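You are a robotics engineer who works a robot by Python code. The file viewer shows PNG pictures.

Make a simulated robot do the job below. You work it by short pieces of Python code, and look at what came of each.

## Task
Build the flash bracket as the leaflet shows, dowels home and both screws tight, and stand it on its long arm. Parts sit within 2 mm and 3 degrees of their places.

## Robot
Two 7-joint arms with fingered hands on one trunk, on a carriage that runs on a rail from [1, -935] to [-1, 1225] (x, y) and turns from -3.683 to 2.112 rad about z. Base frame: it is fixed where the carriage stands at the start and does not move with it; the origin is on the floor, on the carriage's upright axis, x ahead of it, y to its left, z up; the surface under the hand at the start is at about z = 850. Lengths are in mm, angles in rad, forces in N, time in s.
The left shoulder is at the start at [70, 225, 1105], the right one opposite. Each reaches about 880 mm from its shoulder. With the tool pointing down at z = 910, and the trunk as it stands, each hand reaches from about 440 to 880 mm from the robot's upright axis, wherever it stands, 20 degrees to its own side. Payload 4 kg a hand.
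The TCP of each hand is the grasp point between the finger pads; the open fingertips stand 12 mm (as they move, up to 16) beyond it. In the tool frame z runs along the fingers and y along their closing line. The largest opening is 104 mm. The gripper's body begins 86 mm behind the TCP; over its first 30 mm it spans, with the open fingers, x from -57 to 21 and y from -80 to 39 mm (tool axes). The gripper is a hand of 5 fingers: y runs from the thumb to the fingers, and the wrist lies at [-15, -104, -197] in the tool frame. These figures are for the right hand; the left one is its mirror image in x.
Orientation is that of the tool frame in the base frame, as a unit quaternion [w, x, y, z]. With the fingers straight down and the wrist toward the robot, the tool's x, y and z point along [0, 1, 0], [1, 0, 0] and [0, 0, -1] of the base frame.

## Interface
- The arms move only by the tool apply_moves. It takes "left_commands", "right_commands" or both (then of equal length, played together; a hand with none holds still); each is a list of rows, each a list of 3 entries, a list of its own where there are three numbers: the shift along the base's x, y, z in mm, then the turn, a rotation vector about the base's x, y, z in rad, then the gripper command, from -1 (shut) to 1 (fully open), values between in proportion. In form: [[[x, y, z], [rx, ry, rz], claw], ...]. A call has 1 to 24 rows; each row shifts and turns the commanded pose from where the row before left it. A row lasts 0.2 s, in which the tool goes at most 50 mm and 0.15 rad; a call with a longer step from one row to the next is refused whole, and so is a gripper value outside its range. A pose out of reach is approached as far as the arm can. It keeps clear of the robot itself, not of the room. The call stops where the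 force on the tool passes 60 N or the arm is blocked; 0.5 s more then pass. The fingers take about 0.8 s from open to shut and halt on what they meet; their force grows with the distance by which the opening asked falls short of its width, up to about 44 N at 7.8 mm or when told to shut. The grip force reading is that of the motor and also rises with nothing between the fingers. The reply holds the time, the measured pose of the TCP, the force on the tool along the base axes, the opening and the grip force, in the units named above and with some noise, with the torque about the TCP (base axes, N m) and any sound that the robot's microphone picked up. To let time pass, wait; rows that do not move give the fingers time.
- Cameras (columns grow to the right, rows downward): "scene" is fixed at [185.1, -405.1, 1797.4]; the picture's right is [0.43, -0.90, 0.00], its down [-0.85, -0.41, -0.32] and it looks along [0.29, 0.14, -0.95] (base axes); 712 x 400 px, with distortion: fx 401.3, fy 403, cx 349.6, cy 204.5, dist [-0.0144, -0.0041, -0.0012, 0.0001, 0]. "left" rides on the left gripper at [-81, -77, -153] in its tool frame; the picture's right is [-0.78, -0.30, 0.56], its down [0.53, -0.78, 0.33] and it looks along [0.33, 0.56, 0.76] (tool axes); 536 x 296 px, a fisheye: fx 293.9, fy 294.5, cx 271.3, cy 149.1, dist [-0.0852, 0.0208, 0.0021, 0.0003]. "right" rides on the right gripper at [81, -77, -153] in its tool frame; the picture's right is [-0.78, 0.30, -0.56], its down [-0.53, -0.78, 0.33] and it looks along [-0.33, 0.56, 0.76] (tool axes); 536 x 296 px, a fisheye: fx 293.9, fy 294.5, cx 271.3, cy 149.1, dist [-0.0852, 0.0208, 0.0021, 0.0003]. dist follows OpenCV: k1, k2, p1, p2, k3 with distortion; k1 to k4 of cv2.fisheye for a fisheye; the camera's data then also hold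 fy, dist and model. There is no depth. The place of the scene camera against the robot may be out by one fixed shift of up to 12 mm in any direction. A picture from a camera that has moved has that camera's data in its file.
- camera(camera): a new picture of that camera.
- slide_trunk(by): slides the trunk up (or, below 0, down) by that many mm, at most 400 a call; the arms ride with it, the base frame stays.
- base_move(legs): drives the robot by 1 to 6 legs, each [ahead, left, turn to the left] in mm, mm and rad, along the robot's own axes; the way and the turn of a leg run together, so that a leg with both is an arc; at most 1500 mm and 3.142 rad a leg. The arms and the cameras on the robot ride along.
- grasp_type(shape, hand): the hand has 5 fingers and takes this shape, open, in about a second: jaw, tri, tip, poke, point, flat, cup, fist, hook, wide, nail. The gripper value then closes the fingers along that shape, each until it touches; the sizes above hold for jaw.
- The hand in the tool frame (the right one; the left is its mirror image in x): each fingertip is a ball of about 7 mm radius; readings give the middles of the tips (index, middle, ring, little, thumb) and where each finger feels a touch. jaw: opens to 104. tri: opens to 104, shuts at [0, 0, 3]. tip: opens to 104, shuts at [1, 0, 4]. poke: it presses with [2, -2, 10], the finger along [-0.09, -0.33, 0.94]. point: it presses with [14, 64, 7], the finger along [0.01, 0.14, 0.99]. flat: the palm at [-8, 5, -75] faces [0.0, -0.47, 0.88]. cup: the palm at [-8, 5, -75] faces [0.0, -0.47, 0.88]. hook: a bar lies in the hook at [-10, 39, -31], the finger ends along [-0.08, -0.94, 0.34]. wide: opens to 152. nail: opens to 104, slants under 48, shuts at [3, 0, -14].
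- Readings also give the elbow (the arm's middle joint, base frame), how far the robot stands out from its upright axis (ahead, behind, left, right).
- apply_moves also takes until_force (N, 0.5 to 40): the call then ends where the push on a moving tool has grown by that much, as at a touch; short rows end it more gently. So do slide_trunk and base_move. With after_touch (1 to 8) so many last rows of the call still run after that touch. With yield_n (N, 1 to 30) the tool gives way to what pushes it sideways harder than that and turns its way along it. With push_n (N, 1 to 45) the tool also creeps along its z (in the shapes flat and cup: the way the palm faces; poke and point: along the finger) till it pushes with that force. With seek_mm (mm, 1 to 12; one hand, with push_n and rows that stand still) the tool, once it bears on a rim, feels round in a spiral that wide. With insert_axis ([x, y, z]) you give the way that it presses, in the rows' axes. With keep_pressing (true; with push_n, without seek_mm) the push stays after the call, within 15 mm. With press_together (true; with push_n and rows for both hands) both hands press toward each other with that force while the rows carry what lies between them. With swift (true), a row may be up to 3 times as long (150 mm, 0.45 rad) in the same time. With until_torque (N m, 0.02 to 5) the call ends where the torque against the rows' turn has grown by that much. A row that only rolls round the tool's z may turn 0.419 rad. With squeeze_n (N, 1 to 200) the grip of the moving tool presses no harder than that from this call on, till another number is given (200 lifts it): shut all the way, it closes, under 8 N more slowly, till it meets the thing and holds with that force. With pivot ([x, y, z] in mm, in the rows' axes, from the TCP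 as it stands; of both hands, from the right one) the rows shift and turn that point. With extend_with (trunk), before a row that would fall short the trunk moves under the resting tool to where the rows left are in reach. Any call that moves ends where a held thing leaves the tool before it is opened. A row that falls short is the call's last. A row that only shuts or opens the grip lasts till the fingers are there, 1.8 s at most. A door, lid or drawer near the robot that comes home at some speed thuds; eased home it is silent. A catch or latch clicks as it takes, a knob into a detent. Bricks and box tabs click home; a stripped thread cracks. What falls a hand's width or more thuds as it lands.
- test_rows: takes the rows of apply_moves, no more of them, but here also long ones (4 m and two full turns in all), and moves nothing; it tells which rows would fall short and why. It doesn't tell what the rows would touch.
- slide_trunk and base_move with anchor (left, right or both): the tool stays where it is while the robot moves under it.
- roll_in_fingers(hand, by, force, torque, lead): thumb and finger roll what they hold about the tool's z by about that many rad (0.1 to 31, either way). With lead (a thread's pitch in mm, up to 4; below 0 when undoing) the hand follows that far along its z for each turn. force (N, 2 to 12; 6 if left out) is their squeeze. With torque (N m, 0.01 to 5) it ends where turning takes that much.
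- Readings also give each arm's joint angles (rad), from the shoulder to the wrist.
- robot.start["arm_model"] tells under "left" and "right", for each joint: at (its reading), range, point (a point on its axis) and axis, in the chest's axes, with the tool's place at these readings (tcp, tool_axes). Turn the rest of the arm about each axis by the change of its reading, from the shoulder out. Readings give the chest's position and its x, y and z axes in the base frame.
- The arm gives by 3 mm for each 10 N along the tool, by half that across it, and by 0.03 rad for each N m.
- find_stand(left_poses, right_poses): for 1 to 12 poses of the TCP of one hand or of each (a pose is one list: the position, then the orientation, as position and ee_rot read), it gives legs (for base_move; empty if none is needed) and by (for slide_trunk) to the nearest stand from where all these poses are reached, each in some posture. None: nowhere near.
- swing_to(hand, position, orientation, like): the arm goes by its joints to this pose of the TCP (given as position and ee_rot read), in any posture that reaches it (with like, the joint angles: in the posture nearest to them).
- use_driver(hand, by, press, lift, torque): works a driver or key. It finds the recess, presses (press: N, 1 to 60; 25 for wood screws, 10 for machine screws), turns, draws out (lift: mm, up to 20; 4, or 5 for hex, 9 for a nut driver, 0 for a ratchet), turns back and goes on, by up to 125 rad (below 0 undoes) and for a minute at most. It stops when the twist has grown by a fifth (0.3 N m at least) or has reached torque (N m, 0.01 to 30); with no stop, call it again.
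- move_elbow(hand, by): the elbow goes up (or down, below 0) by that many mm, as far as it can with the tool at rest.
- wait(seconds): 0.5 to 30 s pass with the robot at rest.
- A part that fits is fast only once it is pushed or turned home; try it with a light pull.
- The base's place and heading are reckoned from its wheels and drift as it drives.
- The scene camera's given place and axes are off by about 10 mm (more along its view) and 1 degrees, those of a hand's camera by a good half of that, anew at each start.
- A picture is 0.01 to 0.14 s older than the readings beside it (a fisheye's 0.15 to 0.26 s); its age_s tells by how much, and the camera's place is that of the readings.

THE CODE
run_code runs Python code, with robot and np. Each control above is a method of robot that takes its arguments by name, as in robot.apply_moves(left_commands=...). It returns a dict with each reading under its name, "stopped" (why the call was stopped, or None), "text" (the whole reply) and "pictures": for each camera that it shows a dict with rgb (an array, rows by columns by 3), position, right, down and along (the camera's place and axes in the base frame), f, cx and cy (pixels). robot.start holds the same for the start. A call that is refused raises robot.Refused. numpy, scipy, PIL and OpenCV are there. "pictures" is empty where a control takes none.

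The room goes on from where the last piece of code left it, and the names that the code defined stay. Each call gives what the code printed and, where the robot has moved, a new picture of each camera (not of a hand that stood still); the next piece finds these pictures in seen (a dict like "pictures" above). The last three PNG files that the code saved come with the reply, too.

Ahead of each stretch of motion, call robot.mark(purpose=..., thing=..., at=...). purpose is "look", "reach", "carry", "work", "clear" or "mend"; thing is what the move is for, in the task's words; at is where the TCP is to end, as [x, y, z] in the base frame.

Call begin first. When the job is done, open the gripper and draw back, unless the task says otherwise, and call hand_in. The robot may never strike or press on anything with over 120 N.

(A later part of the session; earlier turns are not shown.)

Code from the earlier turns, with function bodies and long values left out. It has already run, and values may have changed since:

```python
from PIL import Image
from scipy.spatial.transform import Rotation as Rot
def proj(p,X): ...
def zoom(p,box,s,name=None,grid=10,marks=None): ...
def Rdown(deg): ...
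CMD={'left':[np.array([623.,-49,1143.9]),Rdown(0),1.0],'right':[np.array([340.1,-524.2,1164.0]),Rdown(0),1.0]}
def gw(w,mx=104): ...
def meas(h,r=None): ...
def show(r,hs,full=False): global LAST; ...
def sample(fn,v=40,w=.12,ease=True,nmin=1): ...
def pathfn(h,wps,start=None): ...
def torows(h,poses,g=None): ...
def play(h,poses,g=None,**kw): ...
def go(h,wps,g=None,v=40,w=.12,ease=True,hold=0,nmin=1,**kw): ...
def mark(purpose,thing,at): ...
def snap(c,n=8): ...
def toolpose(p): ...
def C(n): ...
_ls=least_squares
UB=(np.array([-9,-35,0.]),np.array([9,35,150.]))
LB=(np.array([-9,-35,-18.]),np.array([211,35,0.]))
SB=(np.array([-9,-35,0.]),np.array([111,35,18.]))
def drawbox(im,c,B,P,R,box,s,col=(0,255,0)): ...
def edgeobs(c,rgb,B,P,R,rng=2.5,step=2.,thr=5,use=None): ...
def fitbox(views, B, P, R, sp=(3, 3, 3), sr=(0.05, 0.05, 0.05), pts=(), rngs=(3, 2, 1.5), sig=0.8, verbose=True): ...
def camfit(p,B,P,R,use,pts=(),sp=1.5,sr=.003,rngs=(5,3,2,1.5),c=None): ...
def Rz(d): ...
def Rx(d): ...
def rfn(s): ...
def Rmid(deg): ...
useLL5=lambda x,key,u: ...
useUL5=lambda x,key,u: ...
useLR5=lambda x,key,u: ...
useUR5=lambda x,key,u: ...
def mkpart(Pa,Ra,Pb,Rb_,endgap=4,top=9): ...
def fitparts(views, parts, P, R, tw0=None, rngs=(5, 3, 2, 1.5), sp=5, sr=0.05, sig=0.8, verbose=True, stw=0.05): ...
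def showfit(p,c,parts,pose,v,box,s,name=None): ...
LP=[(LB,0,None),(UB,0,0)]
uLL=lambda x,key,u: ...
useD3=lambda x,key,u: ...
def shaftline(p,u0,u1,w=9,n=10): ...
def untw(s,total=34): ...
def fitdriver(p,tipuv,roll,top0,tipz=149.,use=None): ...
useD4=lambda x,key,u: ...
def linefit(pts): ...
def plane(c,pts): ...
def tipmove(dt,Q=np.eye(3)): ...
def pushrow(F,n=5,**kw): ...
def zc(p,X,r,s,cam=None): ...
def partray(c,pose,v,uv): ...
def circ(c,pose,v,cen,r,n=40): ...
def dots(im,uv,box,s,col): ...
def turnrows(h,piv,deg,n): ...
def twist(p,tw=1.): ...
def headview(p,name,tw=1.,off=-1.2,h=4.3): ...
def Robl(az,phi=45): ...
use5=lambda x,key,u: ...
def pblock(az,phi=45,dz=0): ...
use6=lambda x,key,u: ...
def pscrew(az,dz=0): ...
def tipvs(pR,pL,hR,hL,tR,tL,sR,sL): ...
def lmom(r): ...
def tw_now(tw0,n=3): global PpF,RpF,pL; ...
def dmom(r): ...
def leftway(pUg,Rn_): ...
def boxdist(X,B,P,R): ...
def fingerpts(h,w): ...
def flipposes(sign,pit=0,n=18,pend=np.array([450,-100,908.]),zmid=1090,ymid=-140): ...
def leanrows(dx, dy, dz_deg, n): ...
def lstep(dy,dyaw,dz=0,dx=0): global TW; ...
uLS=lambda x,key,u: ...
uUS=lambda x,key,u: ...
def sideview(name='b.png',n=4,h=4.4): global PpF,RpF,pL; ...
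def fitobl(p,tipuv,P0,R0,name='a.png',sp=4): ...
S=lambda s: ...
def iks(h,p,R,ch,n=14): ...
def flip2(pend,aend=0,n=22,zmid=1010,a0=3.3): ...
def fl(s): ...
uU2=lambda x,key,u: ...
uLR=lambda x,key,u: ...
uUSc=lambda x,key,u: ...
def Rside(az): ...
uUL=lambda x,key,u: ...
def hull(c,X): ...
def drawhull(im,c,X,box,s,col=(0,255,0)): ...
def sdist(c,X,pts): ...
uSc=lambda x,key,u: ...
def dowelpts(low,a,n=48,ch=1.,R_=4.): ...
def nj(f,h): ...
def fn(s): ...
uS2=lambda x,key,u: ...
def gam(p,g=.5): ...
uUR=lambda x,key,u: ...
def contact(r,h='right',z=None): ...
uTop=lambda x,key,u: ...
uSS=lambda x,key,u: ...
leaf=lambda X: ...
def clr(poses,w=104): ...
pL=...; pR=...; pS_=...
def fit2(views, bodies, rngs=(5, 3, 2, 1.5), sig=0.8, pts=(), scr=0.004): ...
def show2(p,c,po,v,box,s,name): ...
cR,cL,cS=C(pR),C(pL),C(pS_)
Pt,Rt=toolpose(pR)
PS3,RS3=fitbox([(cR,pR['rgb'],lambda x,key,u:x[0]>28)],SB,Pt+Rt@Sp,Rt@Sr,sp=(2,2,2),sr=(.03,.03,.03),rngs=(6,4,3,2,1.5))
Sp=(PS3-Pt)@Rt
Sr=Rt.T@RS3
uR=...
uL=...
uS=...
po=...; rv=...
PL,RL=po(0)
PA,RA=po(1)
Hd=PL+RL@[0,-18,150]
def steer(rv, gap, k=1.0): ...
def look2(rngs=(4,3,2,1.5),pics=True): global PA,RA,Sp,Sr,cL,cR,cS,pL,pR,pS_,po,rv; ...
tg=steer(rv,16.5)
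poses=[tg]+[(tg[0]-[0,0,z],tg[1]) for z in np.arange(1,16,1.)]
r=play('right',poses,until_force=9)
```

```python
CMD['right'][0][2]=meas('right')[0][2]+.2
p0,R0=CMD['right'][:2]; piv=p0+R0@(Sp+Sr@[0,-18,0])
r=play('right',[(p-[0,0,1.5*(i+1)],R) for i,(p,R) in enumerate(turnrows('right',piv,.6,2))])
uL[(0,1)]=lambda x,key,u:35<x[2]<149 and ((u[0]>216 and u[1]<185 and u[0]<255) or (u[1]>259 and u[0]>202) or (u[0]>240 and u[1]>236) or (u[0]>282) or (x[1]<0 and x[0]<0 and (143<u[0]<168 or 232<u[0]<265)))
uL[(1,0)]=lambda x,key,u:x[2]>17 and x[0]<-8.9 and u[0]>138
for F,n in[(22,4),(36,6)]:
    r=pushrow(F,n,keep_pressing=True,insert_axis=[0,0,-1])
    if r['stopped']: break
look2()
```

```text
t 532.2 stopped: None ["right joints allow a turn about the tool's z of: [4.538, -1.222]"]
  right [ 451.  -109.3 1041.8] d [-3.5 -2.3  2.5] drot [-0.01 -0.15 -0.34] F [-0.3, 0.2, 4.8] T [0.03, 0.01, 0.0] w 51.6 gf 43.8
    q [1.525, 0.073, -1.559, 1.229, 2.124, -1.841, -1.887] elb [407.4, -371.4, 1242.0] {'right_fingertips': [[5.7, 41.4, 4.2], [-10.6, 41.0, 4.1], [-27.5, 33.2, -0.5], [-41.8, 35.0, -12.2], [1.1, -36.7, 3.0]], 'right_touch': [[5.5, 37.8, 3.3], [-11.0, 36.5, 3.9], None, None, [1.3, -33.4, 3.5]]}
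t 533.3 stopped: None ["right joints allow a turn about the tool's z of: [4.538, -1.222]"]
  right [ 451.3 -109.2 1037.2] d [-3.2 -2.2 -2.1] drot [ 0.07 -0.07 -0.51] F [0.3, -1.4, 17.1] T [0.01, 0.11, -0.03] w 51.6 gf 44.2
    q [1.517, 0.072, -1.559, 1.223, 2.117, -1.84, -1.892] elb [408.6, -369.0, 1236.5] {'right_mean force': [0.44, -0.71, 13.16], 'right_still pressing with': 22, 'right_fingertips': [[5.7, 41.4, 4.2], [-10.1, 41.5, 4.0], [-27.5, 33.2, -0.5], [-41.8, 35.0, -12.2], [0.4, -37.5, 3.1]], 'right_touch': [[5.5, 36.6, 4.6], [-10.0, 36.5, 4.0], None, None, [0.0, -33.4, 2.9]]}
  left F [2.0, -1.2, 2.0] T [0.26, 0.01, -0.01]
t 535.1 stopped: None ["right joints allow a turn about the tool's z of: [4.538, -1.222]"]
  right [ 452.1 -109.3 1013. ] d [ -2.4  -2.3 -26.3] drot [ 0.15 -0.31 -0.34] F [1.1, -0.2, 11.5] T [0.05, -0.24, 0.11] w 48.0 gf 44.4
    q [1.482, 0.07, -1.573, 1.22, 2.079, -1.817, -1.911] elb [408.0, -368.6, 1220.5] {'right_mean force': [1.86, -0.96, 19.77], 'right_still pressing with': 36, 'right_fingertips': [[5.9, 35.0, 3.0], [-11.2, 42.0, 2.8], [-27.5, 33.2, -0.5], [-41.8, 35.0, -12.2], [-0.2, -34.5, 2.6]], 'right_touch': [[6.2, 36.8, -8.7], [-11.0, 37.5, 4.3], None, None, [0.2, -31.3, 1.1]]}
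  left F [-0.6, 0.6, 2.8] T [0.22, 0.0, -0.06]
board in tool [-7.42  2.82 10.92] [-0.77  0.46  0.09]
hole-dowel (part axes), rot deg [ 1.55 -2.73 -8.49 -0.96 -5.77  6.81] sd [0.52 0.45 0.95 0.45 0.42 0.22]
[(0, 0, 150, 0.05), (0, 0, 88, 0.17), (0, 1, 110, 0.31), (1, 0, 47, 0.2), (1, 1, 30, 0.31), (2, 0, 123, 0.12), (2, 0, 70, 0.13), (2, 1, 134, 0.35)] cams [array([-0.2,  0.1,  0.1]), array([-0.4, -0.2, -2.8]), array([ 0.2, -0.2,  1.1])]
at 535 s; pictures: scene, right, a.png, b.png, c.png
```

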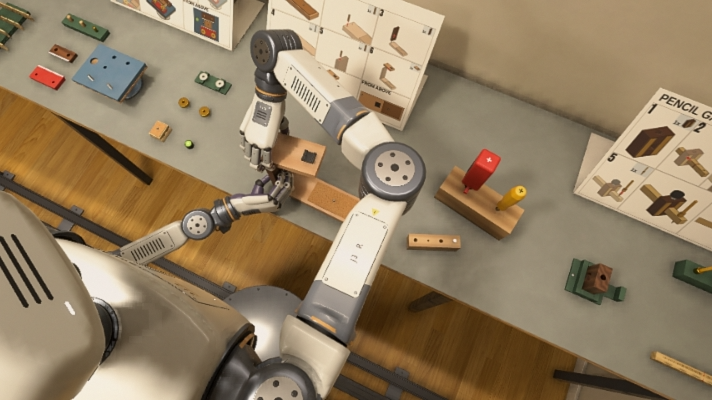

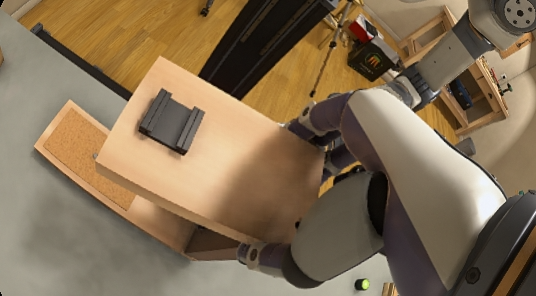

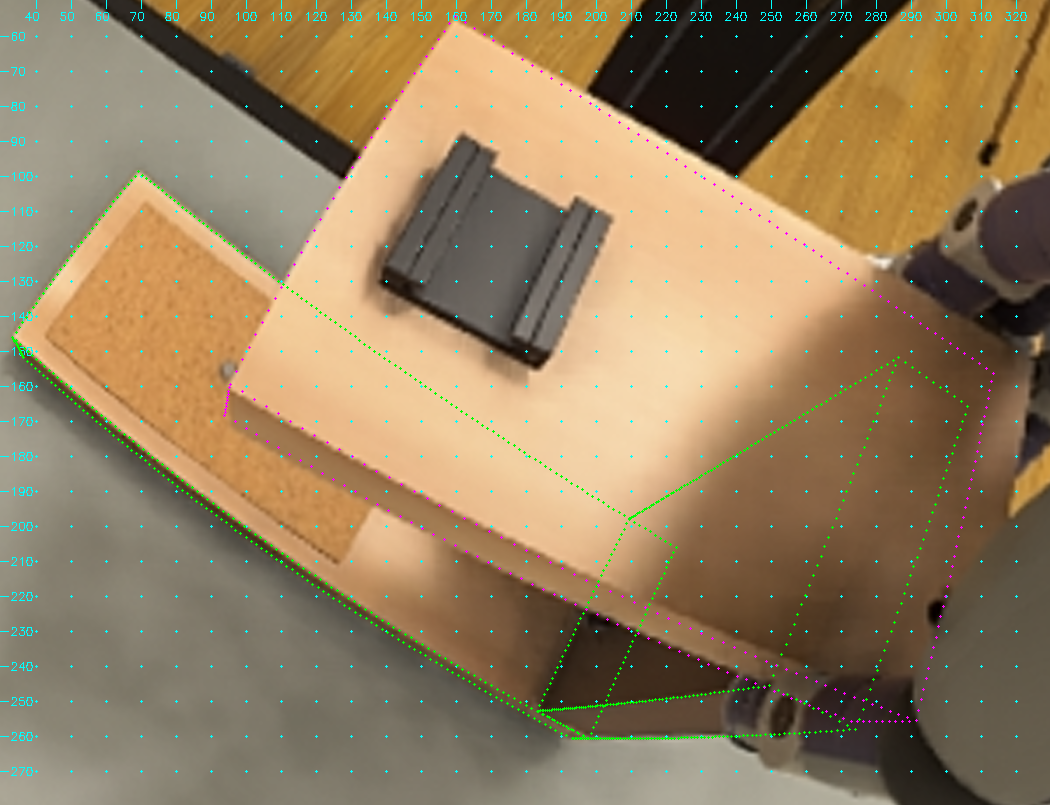

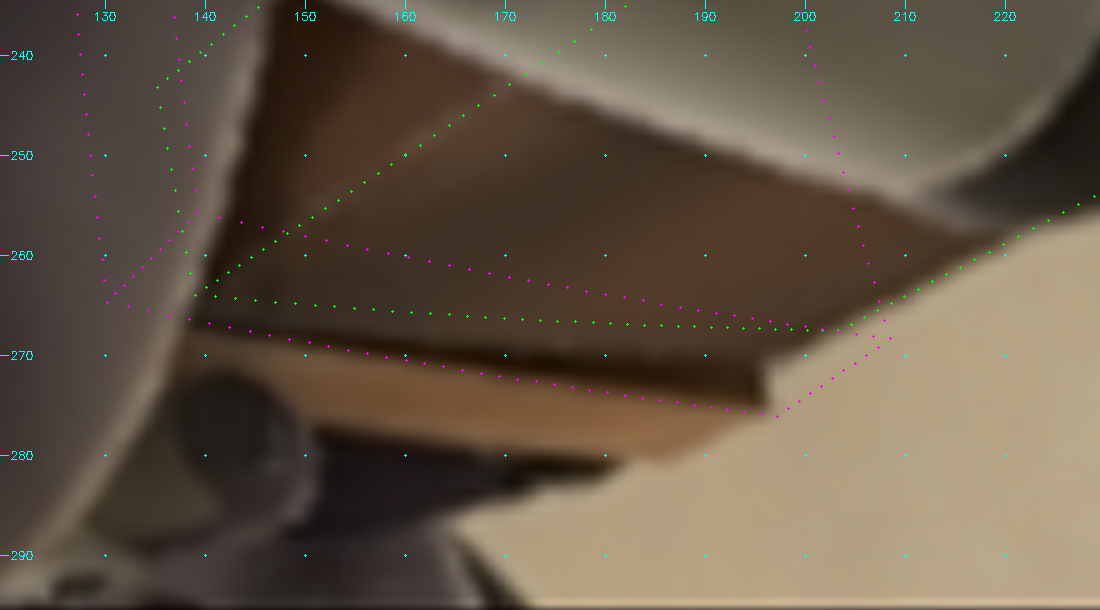

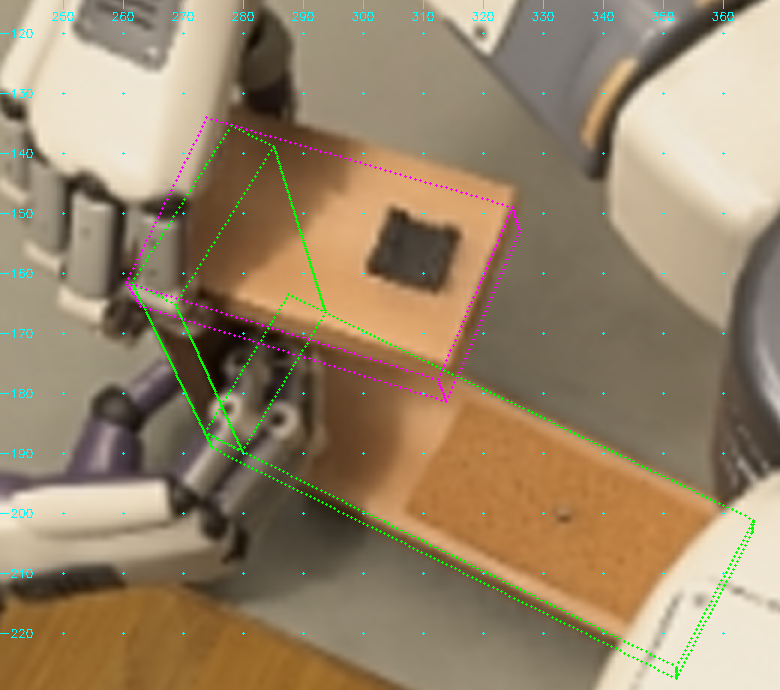

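```python
mark('mend','short arm',Hd+[0,0,45])
CMD['right'][0][2]=meas('right')[0][2]-6.5
p0,R0=CMD['right'][:2]
r=play('right',[(p0+[0,0,3],R0),(p0+[0,0,6],R0),(p0+[0,0,6],R0),(p0+[0,0,6],R0),(p0+[0,0,6],R0)],g=[-1,gw(50),gw(66),gw(80),gw(92)])
pm,Rm=meas('right'); CMD['right'][0][2]=pm[2]+1; print(pm-CMD['right'][0])
pR=snap('right',6); pL=snap('left',6); pS_=snap('scene',6); cR,cL,cS=C(pR),C(pL),C(pS_)
def joint0(tw,gap=0):
    R=RL@Rz(tw); return PL+RL@[0,-18,150+gap]-R@[0,-18,0],R
PA,RA=joint0(8,4)
uR[(1,0)]=lambda x,key,u:x[0]>35
uS[(1,0)]=lambda x,key,u:x[0]>28
uL[(1,0)]=lambda x,key,u:False
po,rv=fit2([(cR,pR['rgb'],uR,2.5),(cL,pL['rgb'],uL,2.5),(cS,pS_['rgb'],uS,3.)],[(PL,RL,[LB,UB],np.array([3,3,.7]),np.array([.005,.005,.03])),(PA,RA,[SB],3,.03)],rngs=(7,5,3,2,1.5))
show2(pR,cR,po,0,(30,40,340,280),3.5,'a.png');show2(pL,cL,po,1,(120,235,230,296),10,'b.png');show2(pS_,cS,po,2,(240,115,370,230),6,'c.png');
```

```text
t 536.9 stopped: None ["right joints allow a turn about the tool's z of: [4.538, -1.222]"]
  right [ 451.7 -109.5 1012.9] d [-2.8 -2.5  0.4] drot [-0.01 -0.15 -0.18] F [0.1, 0.0, -0.8] T [0.01, 0.01, -0.03] w 89.6 gf 0.0
    q [1.478, 0.07, -1.571, 1.22, 2.075, -1.82, -1.909] elb [407.9, -367.1, 1220.1] {'right_mean force': [-0.19, -0.09, 0.01], 'right_fingertips': [[5.8, 52.7, 4.1], [-11.0, 53.1, 3.1], [-27.5, 54.2, 0.5], [-42.0, 50.0, -13.9], [-0.1, -54.7, 2.7]]}
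[-2.789 -2.482 -1.   ]
hole-dowel (part axes), rot deg [-0.39 -0.49  4.23  0.14 -0.17  9.31] sd [0.53 0.44 0.93 0.29 0.38 0.15]
[(0, 0, 149, 0.05), (0, 0, 86, 0.17), (0, 1, 149, 0.07), (1, 0, 43, 0.12), (2, 0, 117, 0.11), (2, 0, 61, 0.44), (2, 1, 160, 0.07)] cams [array([0.1, 0.5, 0.4]), array([0.1, 0.2, 0. ]), array([ 0.8, -1.1,  1.6])]
at 537 s; pictures: scene, right, a.png, b.png, c.png
```

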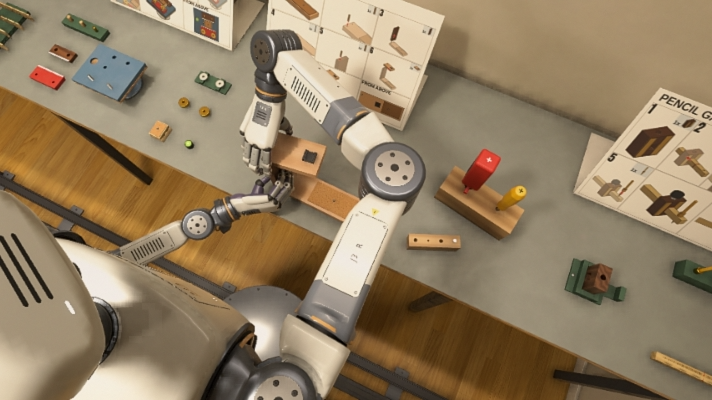

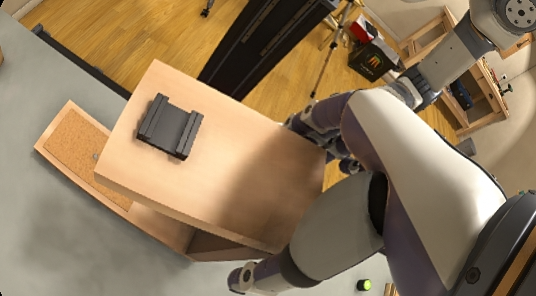

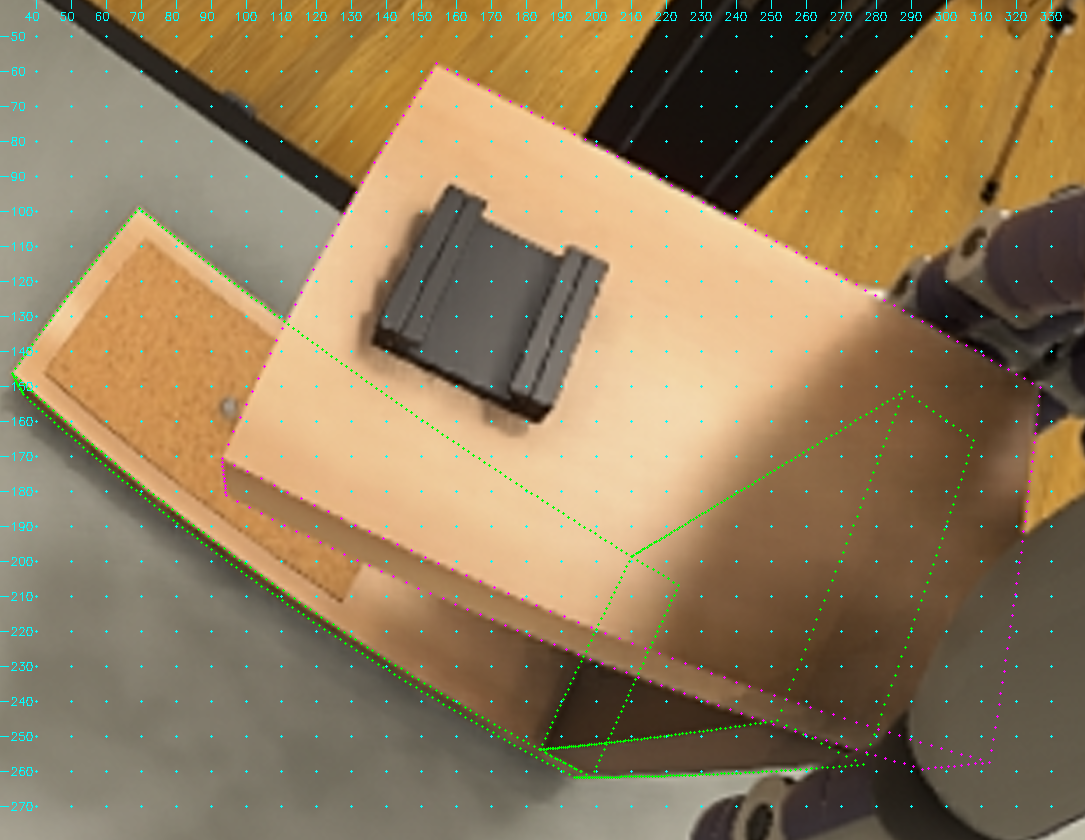

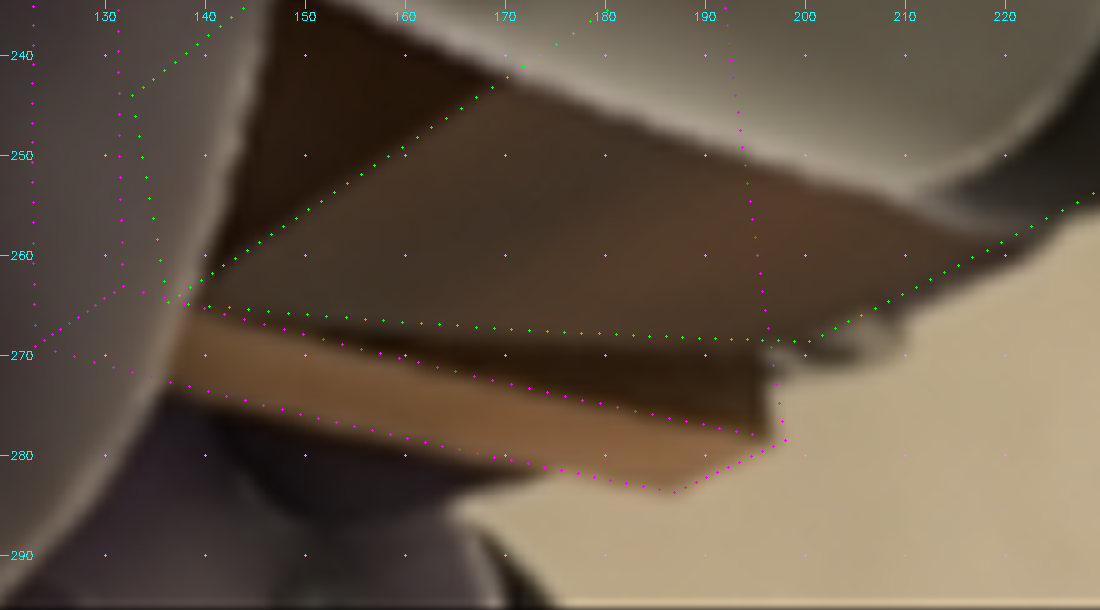

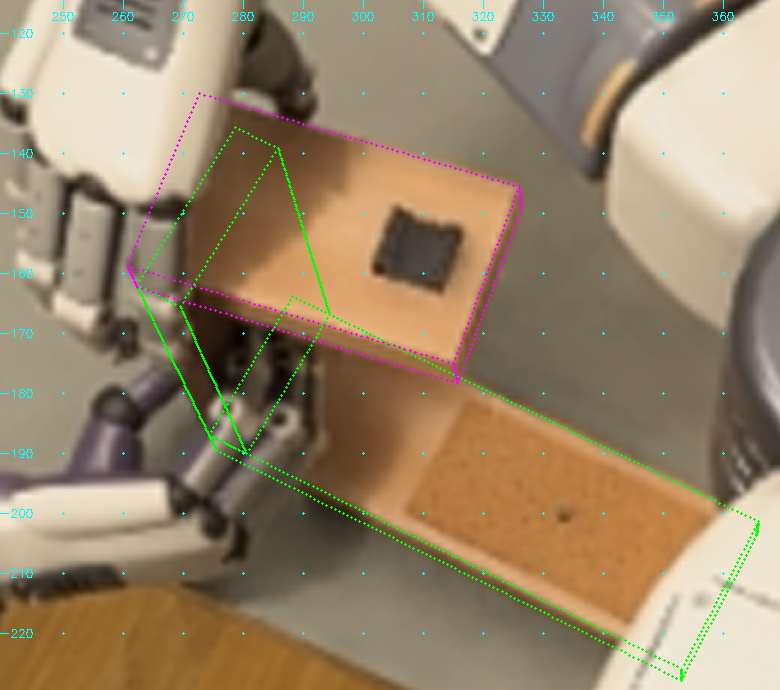

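```python
p0,R0=CMD['right'][:2]
RP=Rdown(88)@Rx(-15); BALL=np.array([1.8,0,3.4])
pP=PL+RL@[2,-16,150+22+7+26]-RP@BALL+[2.5,2,0]; print(pP)
poses=sample(pathfn('right',[(p0+[0,0,45],R0),(np.array([448,-108,1080.]),Rdown(150)),(pP,RP)]),v=22,w=.12)
PA,RA=po(1); SBs=(np.array([-9,-35,0.]),np.array([111,35,26.])); fp=fingerpts('right',90)
print([round(float((boxdist(p+fp[:,:3]@R.T,SBs,PA,RA)-fp[:,3]).min())) for p,R in poses])
t=robot.test_rows(right_commands=torows('right',poses))['text'] if len(poses)<=24 else 'long'; print(t)
if t.startswith('every'):
    r=play('right',poses)
    r=robot.grasp_type(shape='poke',hand='right'); CMD['right'][2]=1.0; show(r,['right'])
    pR=snap('right',6); zoom(pR,(60,100,400,296),3.5,'a.png',grid=20)
```

```text
[ 437.442 -103.393 1076.034]
[4, 3, 6, 13, 19, 22, 22, 21, 20, 18, 16, 15, 13, 11, 9, 7, 5, 4]
every row is in reach
right fingertips at the last pose, as now bent (base frame): [[431.0, -53.0, 1084.0], [448.0, -54.0, 1085.0], [464.0, -54.0, 1088.0], [479.0, -63.0, 1102.0], [433.0, -157.0, 1058.0]]
t 541.0 stopped: None ["right joints allow a turn about the tool's z of: [0.175, -2.967]"]
  right [ 434.5 -104.6 1074.2] d [-2.9 -1.2 -1.8] drot [ 0.18  0.27 -0.05] F [-0.2, -0.3, -0.1] T [0.05, 0.0, -0.06] w 90.0 gf 0.0
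    q [1.595, 0.675, -1.658, 2.002, 1.848, -0.618, -0.365] elb [347.5, -563.7, 1262.9] {'right_fingertips': [[5.8, 52.7, 4.1], [-11.0, 53.1, 3.1], [-27.5, 54.2, 0.5], [-42.0, 50.0, -13.9], [-0.1, -54.7, 2.7]]}
t 542.6 stopped: None []
  right [ 434.4 -104.7 1074.5] d [-3.  -1.3 -1.5] drot [ 0.18  0.27 -0.05] F [0.2, 0.0, 0.5] T [0.06, -0.02, 0.02] w 0.0 gf 0.1
    q [1.595, 0.677, -1.656, 2.002, 1.848, -0.62, -0.365] elb [350.9, -561.6, 1259.1] {'right_fingertips': [[1.2, 3.4, 4.2], [-9.2, -3.7, -42.2], [-25.0, -6.5, -50.1], [-37.9, -9.1, -57.6], [10.2, -0.4, -38.6]]}
at 543 s; pictures: scene, right, a.png
```

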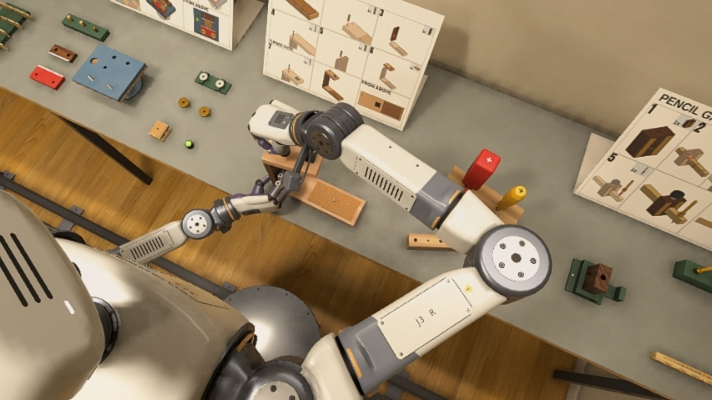

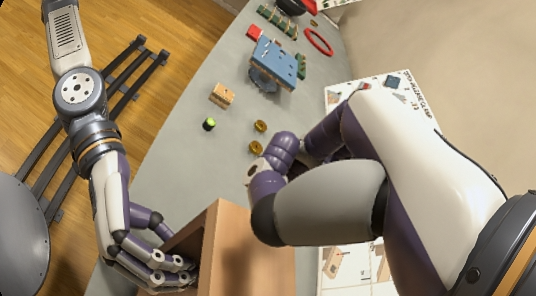

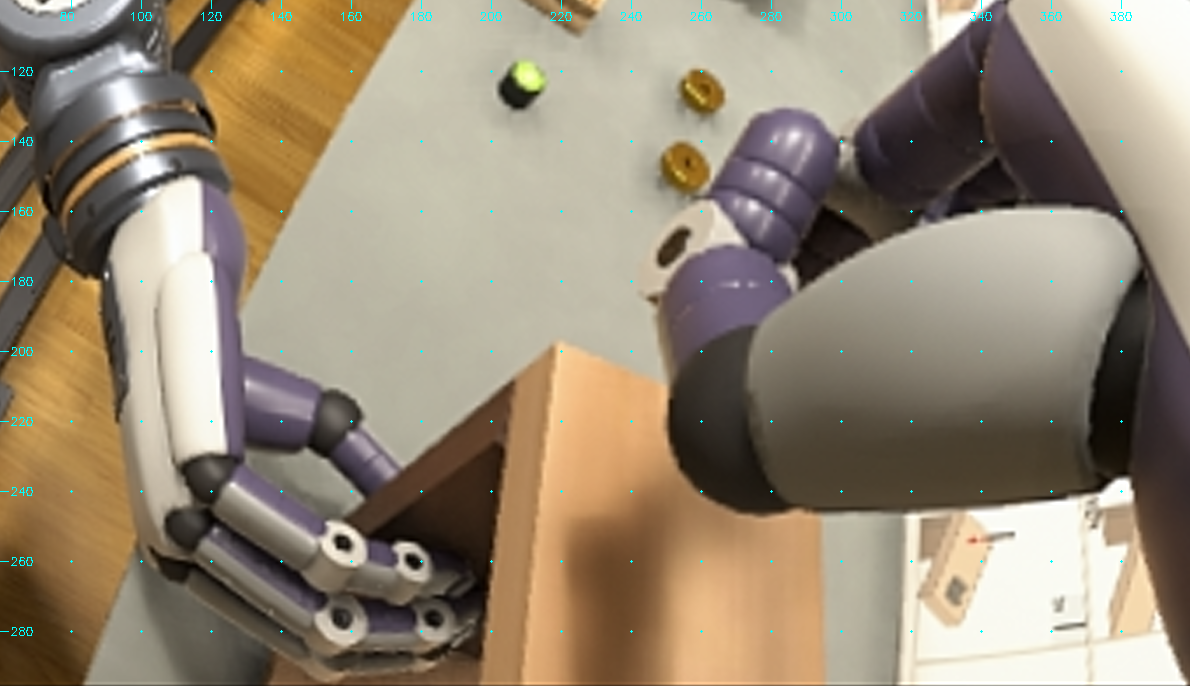

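```python
p0,R0=CMD['right'][:2]
r=go('right',[(p0+[-.5,1.5,-22],R0)],v=9)
p0,R0=CMD['right'][:2]
mark('work','short arm',p0-[0,0,8])
r=play('right',[(p0+[0,0,-z],R0) for z in np.arange(1.5,10,1.5)],until_force=4)
pa=snap('right',4); pla=snap('left',4)
def pokepush(F,n):
    r=robot.apply_moves(right_commands=[[[0,0,0],[0,0,0],1]]*n,push_n=F,insert_axis=[0,0,-1],keep_pressing=True); show(r,['right']); print('  left',r['left_force'],r['left_ft_torque'])
    pm,Rm=meas('right'); print('  ball',pm+Rm@r['right_fingertips'][0]); return r
r=pokepush(28,3); r=pokepush(44,8)
pR=snap('right',6); pL=snap('left',6)
Image.fromarray(np.hstack([zoom(pa,(180,160,280,260),6),zoom(pR,(180,160,280,260),6)])).save('a.png')
Image.fromarray(np.vstack([zoom(pla,(120,250,230,296),10),zoom(pL,(120,250,230,296),10)])).save('b.png')
```

```text
t 544.0 stopped: None ["right joints allow a turn about the tool's z of: [0.175, -2.967]"]
  right [ 434.7 -105.4 1053.6] d [-2.2 -3.5 -0.4] drot [ 0.18  0.27 -0.05] F [1.3, 0.5, 0.1] T [0.02, -0.04, -0.02] w 0.0 gf 0.1
    q [1.555, 0.67, -1.677, 1.995, 1.81, -0.592, -0.374] elb [348.4, -560.2, 1246.1] {'right_fingertips': [[2.1, -0.7, 2.6], [-8.8, -3.4, -46.9], [-24.0, -6.5, -55.2], [-37.4, -9.2, -62.6], [5.5, -2.9, -40.6]]}
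t 545.6 stopped: stopped in row 5 (right hand): the force on the tool changed by as much as was asked; the commanded pose now lies on the row's line, as far along as the tool got ["right joints allow a turn about the tool's z of: [0.175, -2.967]", "stopped in row 5 (right hand): the force on the tool changed by as much as was asked; the commanded pose now lies on the row's line, as far along as the tool got"]
  right [ 434.2 -104.9 1049.3] d [-2.7 -3.   4.3] drot [ 0.18  0.27 -0.05] F [0.1, 0.1, 1.7] T [0.02, 0.02, -0.02] w 0.0 gf 0.1
    q [1.546, 0.67, -1.677, 1.993, 1.803, -0.588, -0.375] elb [349.6, -560.4, 1248.2] {'right_fingertips': [[1.8, 1.8, 3.3], [-8.8, -3.4, -46.9], [-24.0, -6.5, -55.2], [-37.4, -9.2, -62.6], [5.5, -2.9, -40.6]], 'right_touch': [[4.9, 4.5, 10.8], None, None, None, None]}
t 546.6 stopped: None ["right joints allow a turn about the tool's z of: [0.0, -2.967]"]
  right [ 433.6 -103.1 1048.5] d [-3.3 -1.2  3.5] drot [ 0.98 -0.43 -0.14] F [-0.6, -1.7, 26.2] T [0.19, 0.12, 0.02] w 0.0 gf 0.0
    q [1.534, 0.672, -1.672, 1.993, 1.794, -0.576, -0.382] elb [346.4, -560.8, 1242.7] {'right_mean force': [-0.67, -0.55, 16.55], 'right_still pressing with': 28, 'right_fingertips': [[1.8, 1.8, 3.3], [-8.8, -3.4, -46.9], [-24.0, -6.5, -55.2], [-37.4, -9.2, -62.6], [5.5, -2.9, -40.6]], 'right_touch': [[5.1, 4.1, 10.7], None, None, None, None]}
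  left [3.0, 1.7, -0.7] [0.11, -0.01, -0.05]
  ball [ 431.918 -100.396 1045.811]
t 549.0 stopped: None ["right joints allow a turn about the tool's z of: [0.0, -2.967]"]
  right [ 435.8 -101.5 1046.3] d [-1.1  0.4  1.3] drot [ 1.56 -0.51 -0.49] F [0.0, 2.0, 45.3] T [0.14, 0.26, -0.04] w 0.0 gf 0.1
    q [1.517, 0.67, -1.672, 1.99, 1.78, -0.559, -0.382] elb [349.2, -562.2, 1236.9] {'right_mean force': [-0.97, -0.82, 40.04], 'right_still pressing with': 44, 'right_fingertips': [[2.9, -2.8, 2.0], [-8.8, -3.4, -46.9], [-24.0, -6.5, -55.2], [-37.4, -9.2, -62.6], [5.5, -2.9, -40.6]], 'right_touch': [[5.8, -0.5, 9.7], None, None, None, None]}
  left [3.4, -1.4, -0.9] [0.23, 0.01, 0.0]
  ball [ 432.832 -103.485 1043.562]
at 549 s; pictures: scene, right, a.png, b.png
```

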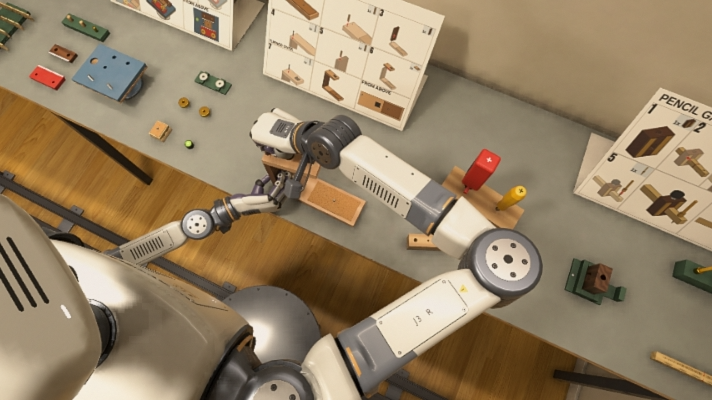

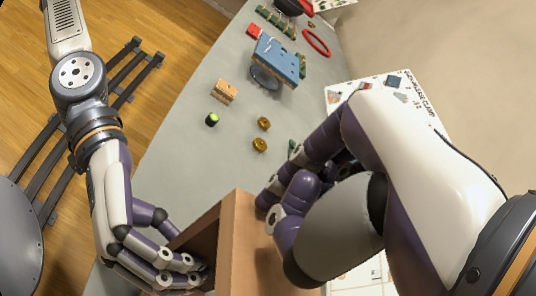

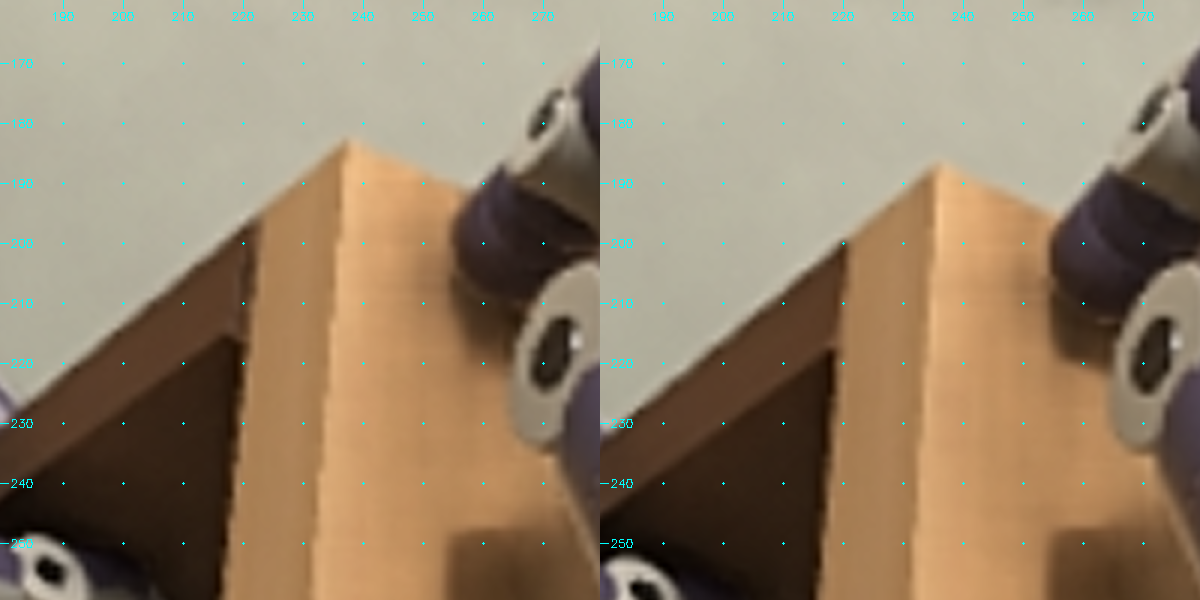

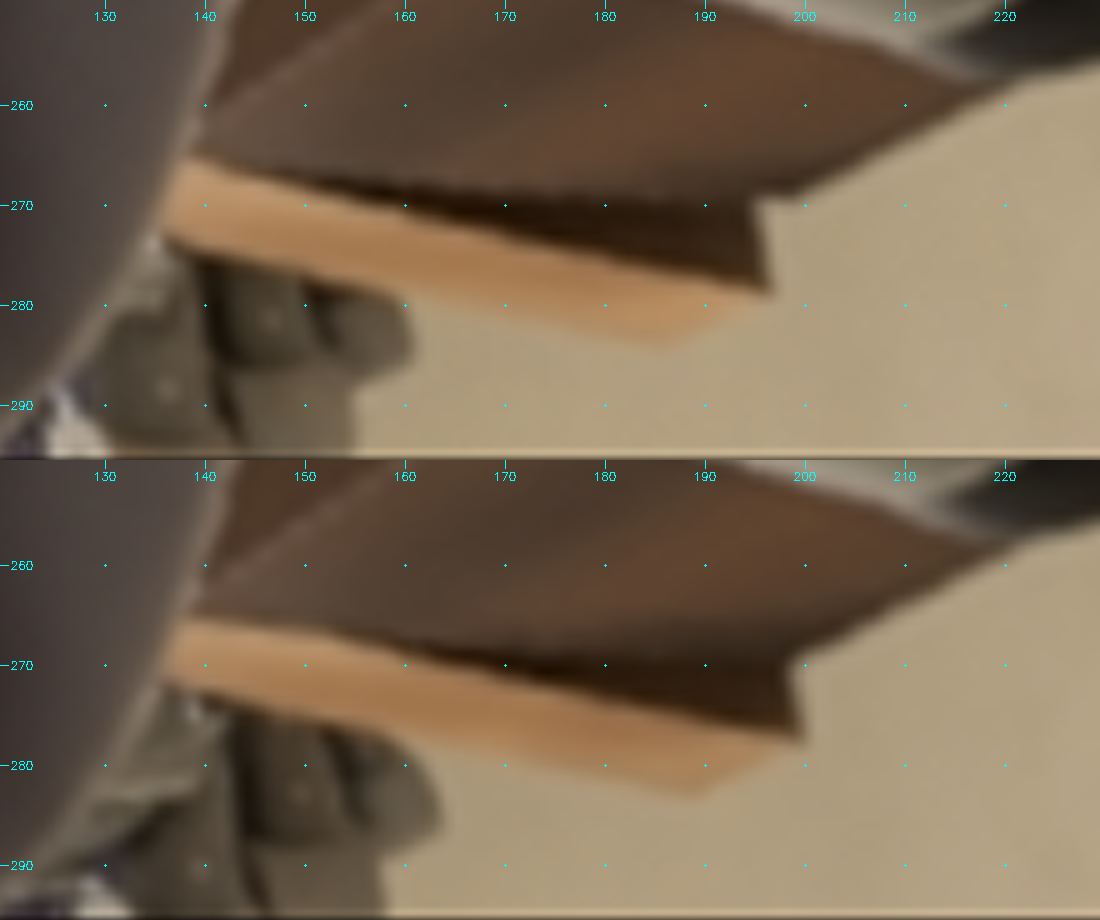

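```python
p0,R0=CMD['right'][:2]
CMD['right'][0][2]=meas('right')[0][2]-23
p0=CMD['right'][0].copy()
r=play('right',[(p0+[0,0,z],R0) for z in(6,14,24,34,41,44)])
pm,Rm=meas('right'); CMD['right'][0][2]=pm[2]+.6; print(pm-CMD['right'][0])
pR=snap('right',6); pL=snap('left',8); pS_=snap('scene',6); cR,cL,cS=C(pR),C(pL),C(pS_)
SP=LP+[(SB,150,1)]
uUl=lambda x,key,u:35<x[2]<149 and ((u[0]>216 and u[1]<185 and u[0]<255) or (u[1]>259 and u[0]>202) or (u[0]>240 and u[1]>236) or (u[0]>282) or (x[1]<0 and x[0]<0 and (143<u[0]<168 or 232<u[0]<265)))
uSl=lambda x,key,u:u[1]>270 and u[0]>140 and (x[2]>1 or u[0]>160)
cLr=camfit(pL,UB,PL,RL,lambda x,key,u:uUl(x,key,u) or (x[2]>149 and 143<u[0]<150),sp=3,sr=.005,rngs=(5,3,2,1.5))
box=(120,240,230,296); im=zoom(pL,box,10); drawbox(im,cLr,UB,PL,RL,box,10); drawbox(im,cLr,SB,*joint0(9.3),box,10,(255,0,255)); Image.fromarray(im).save('b.png')
```

```text
t 551.6 stopped: None ["right joints allow a turn about the tool's z of: [0.175, -2.967]"]
  right [ 435.3 -104.7 1065.1] d [-1.6 -2.8 -2.2] drot [ 0.06  0.06 -0.19] F [0.0, 0.4, -0.4] T [0.0, -0.01, 0.01] w 0.0 gf 0.1
    q [1.557, 0.672, -1.641, 1.998, 1.805, -0.627, -0.349] elb [351.9, -559.6, 1250.6] {'right_fingertips': [[2.0, -0.6, 3.0], [-8.8, -3.4, -46.9], [-24.0, -6.5, -55.2], [-37.4, -9.2, -62.6], [5.5, -2.9, -40.6]]}
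[-1.642 -2.807 -0.6  ]
fit d [-0.94 -0.11 -1.32] deg [ 0.07 -0.02  0.1 ] sd [1.13 0.69 1.82 0.19 0.26 0.22] [(51, 0.06)]
at 552 s; pictures: scene, right, b.png
```

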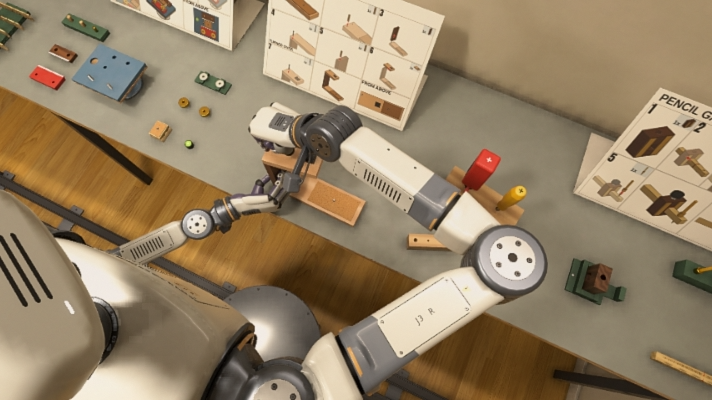

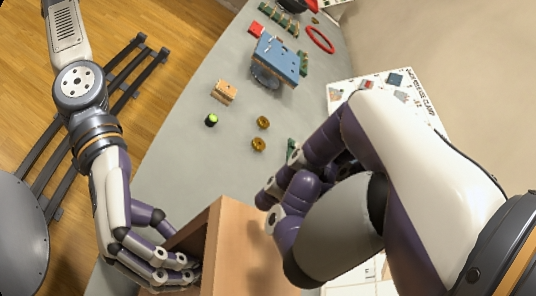

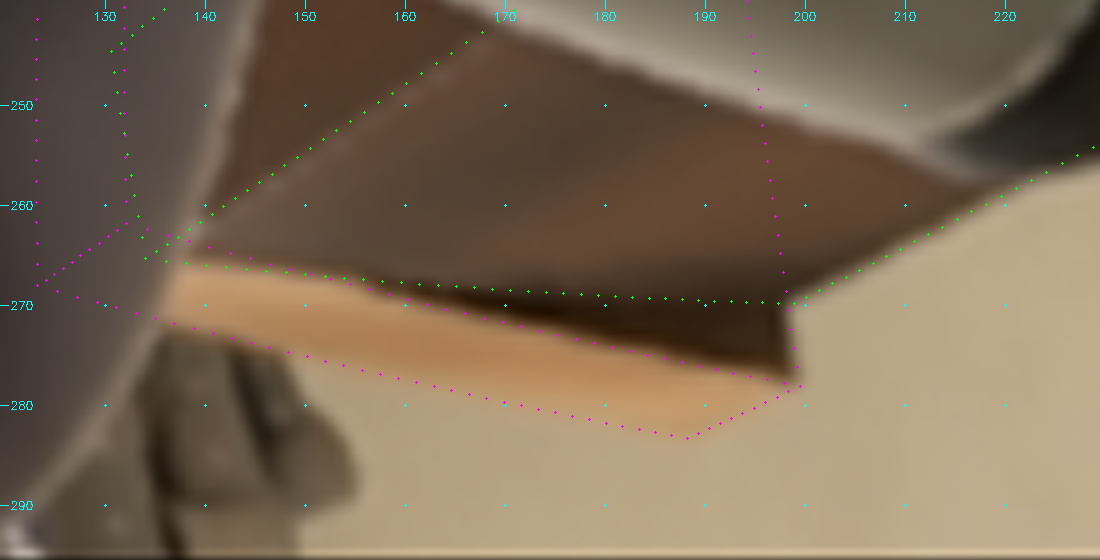

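```python
Hd=PL+RL@[0,-18,150]; OFF=np.array([2.6,.5,.5])
def nud(t,extra=0): return Hd+RL@Rz(t)@np.array([97,60+extra,9.])-RP@BALL+OFF
p0,R0=CMD['right'][:2]; a=nud(9.3,6); print(a)
poses=sample(pathfn('right',[(np.array([a[0]-14,a[1]+16,1066.]),RP),(a+[1,0,22],RP),(a,RP)]),v=22)
PA,RA=joint0(9.3)
PK=np.array([[*BALL,7.5],[4,10,-16,9],[6,22,-38,10],[-9,-4,-46,8],[-25,-7,-55,8],[-37,-9,-62,8],[-10,14,-35,10],[-27,12,-42,10],[6,-3,-40,8],[16,-20,-36,10],[14,-42,-52,14]])
print(np.array([boxdist(p-OFF+PK[:,:3]@R.T,SB,PA,RA)-PK[:,3] for p,R in poses]).min(0).round(0))
mark('work','short arm',nud(0))
r=play('right',poses)
r=play('right',[(nud(9.3,e),RP) for e in(4,2,0)]+[(nud(t),RP) for t in np.arange(8.3,1.2,-1)]+[(nud(1.3),RP)])
print(r['left_force'],r['left_ft_torque'])
pR=snap('right',6); pL=snap('left',8); pS_=snap('scene',6); cR,cL,cS=C(pR),C(pL),C(pS_)
zoom(pR,(100,40,400,296),3.8,'a.png',grid=20); zoom(pL,(120,240,230,296),10,'b.png');
```

```text
[ 514.597 -189.662 1030.684]
[ 6.  8. 28. 35. 51. 64. 31. 46. 25. 17. 37.]
t 553.8 stopped: None ["right joints allow a turn about the tool's z of: [0.349, -2.618]"]
  right [ 514.6 -191.4 1028.6] d [ 0.  -1.7 -2.1] drot [ 0.06  0.06 -0.19] F [0.6, -0.8, -0.6] T [0.04, -0.03, 0.03] w 0.0 gf 0.0
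    q [1.407, 0.787, -1.534, 1.737, 2.087, -0.805, -0.86] elb [320.7, -590.5, 1214.0] {'right_fingertips': [[3.7, 0.1, 2.9], [-8.8, -3.4, -46.9], [-24.0, -6.5, -55.2], [-37.4, -9.2, -62.6], [5.5, -2.9, -40.6]]}
t 556.6 stopped: None ["right joints allow a turn about the tool's z of: [0.349, -2.618]"]
  right [ 493.7 -200.6 1029.6] d [-2.1 -0.8 -1.1] drot [-0.16  0.2  -0.4 ] F [1.9, -0.4, 0.0] T [-0.01, 0.01, 0.0] w 0.0 gf 0.0
    q [1.4, 0.845, -1.534, 1.819, 2.066, -0.789, -0.836] elb [306.7, -606.3, 1213.1] {'right_fingertips': [[1.9, 0.3, 3.1], [-8.8, -3.4, -46.9], [-24.0, -6.5, -55.2], [-37.4, -9.2, -62.6], [5.5, -2.9, -40.6]], 'right_touch': [[8.9, 2.4, -4.5], None, None, None, None]}
[-1.1, -1.3, 1.1] [0.2, -0.03, -0.06]
at 557 s; pictures: scene, right, a.png, b.png
```

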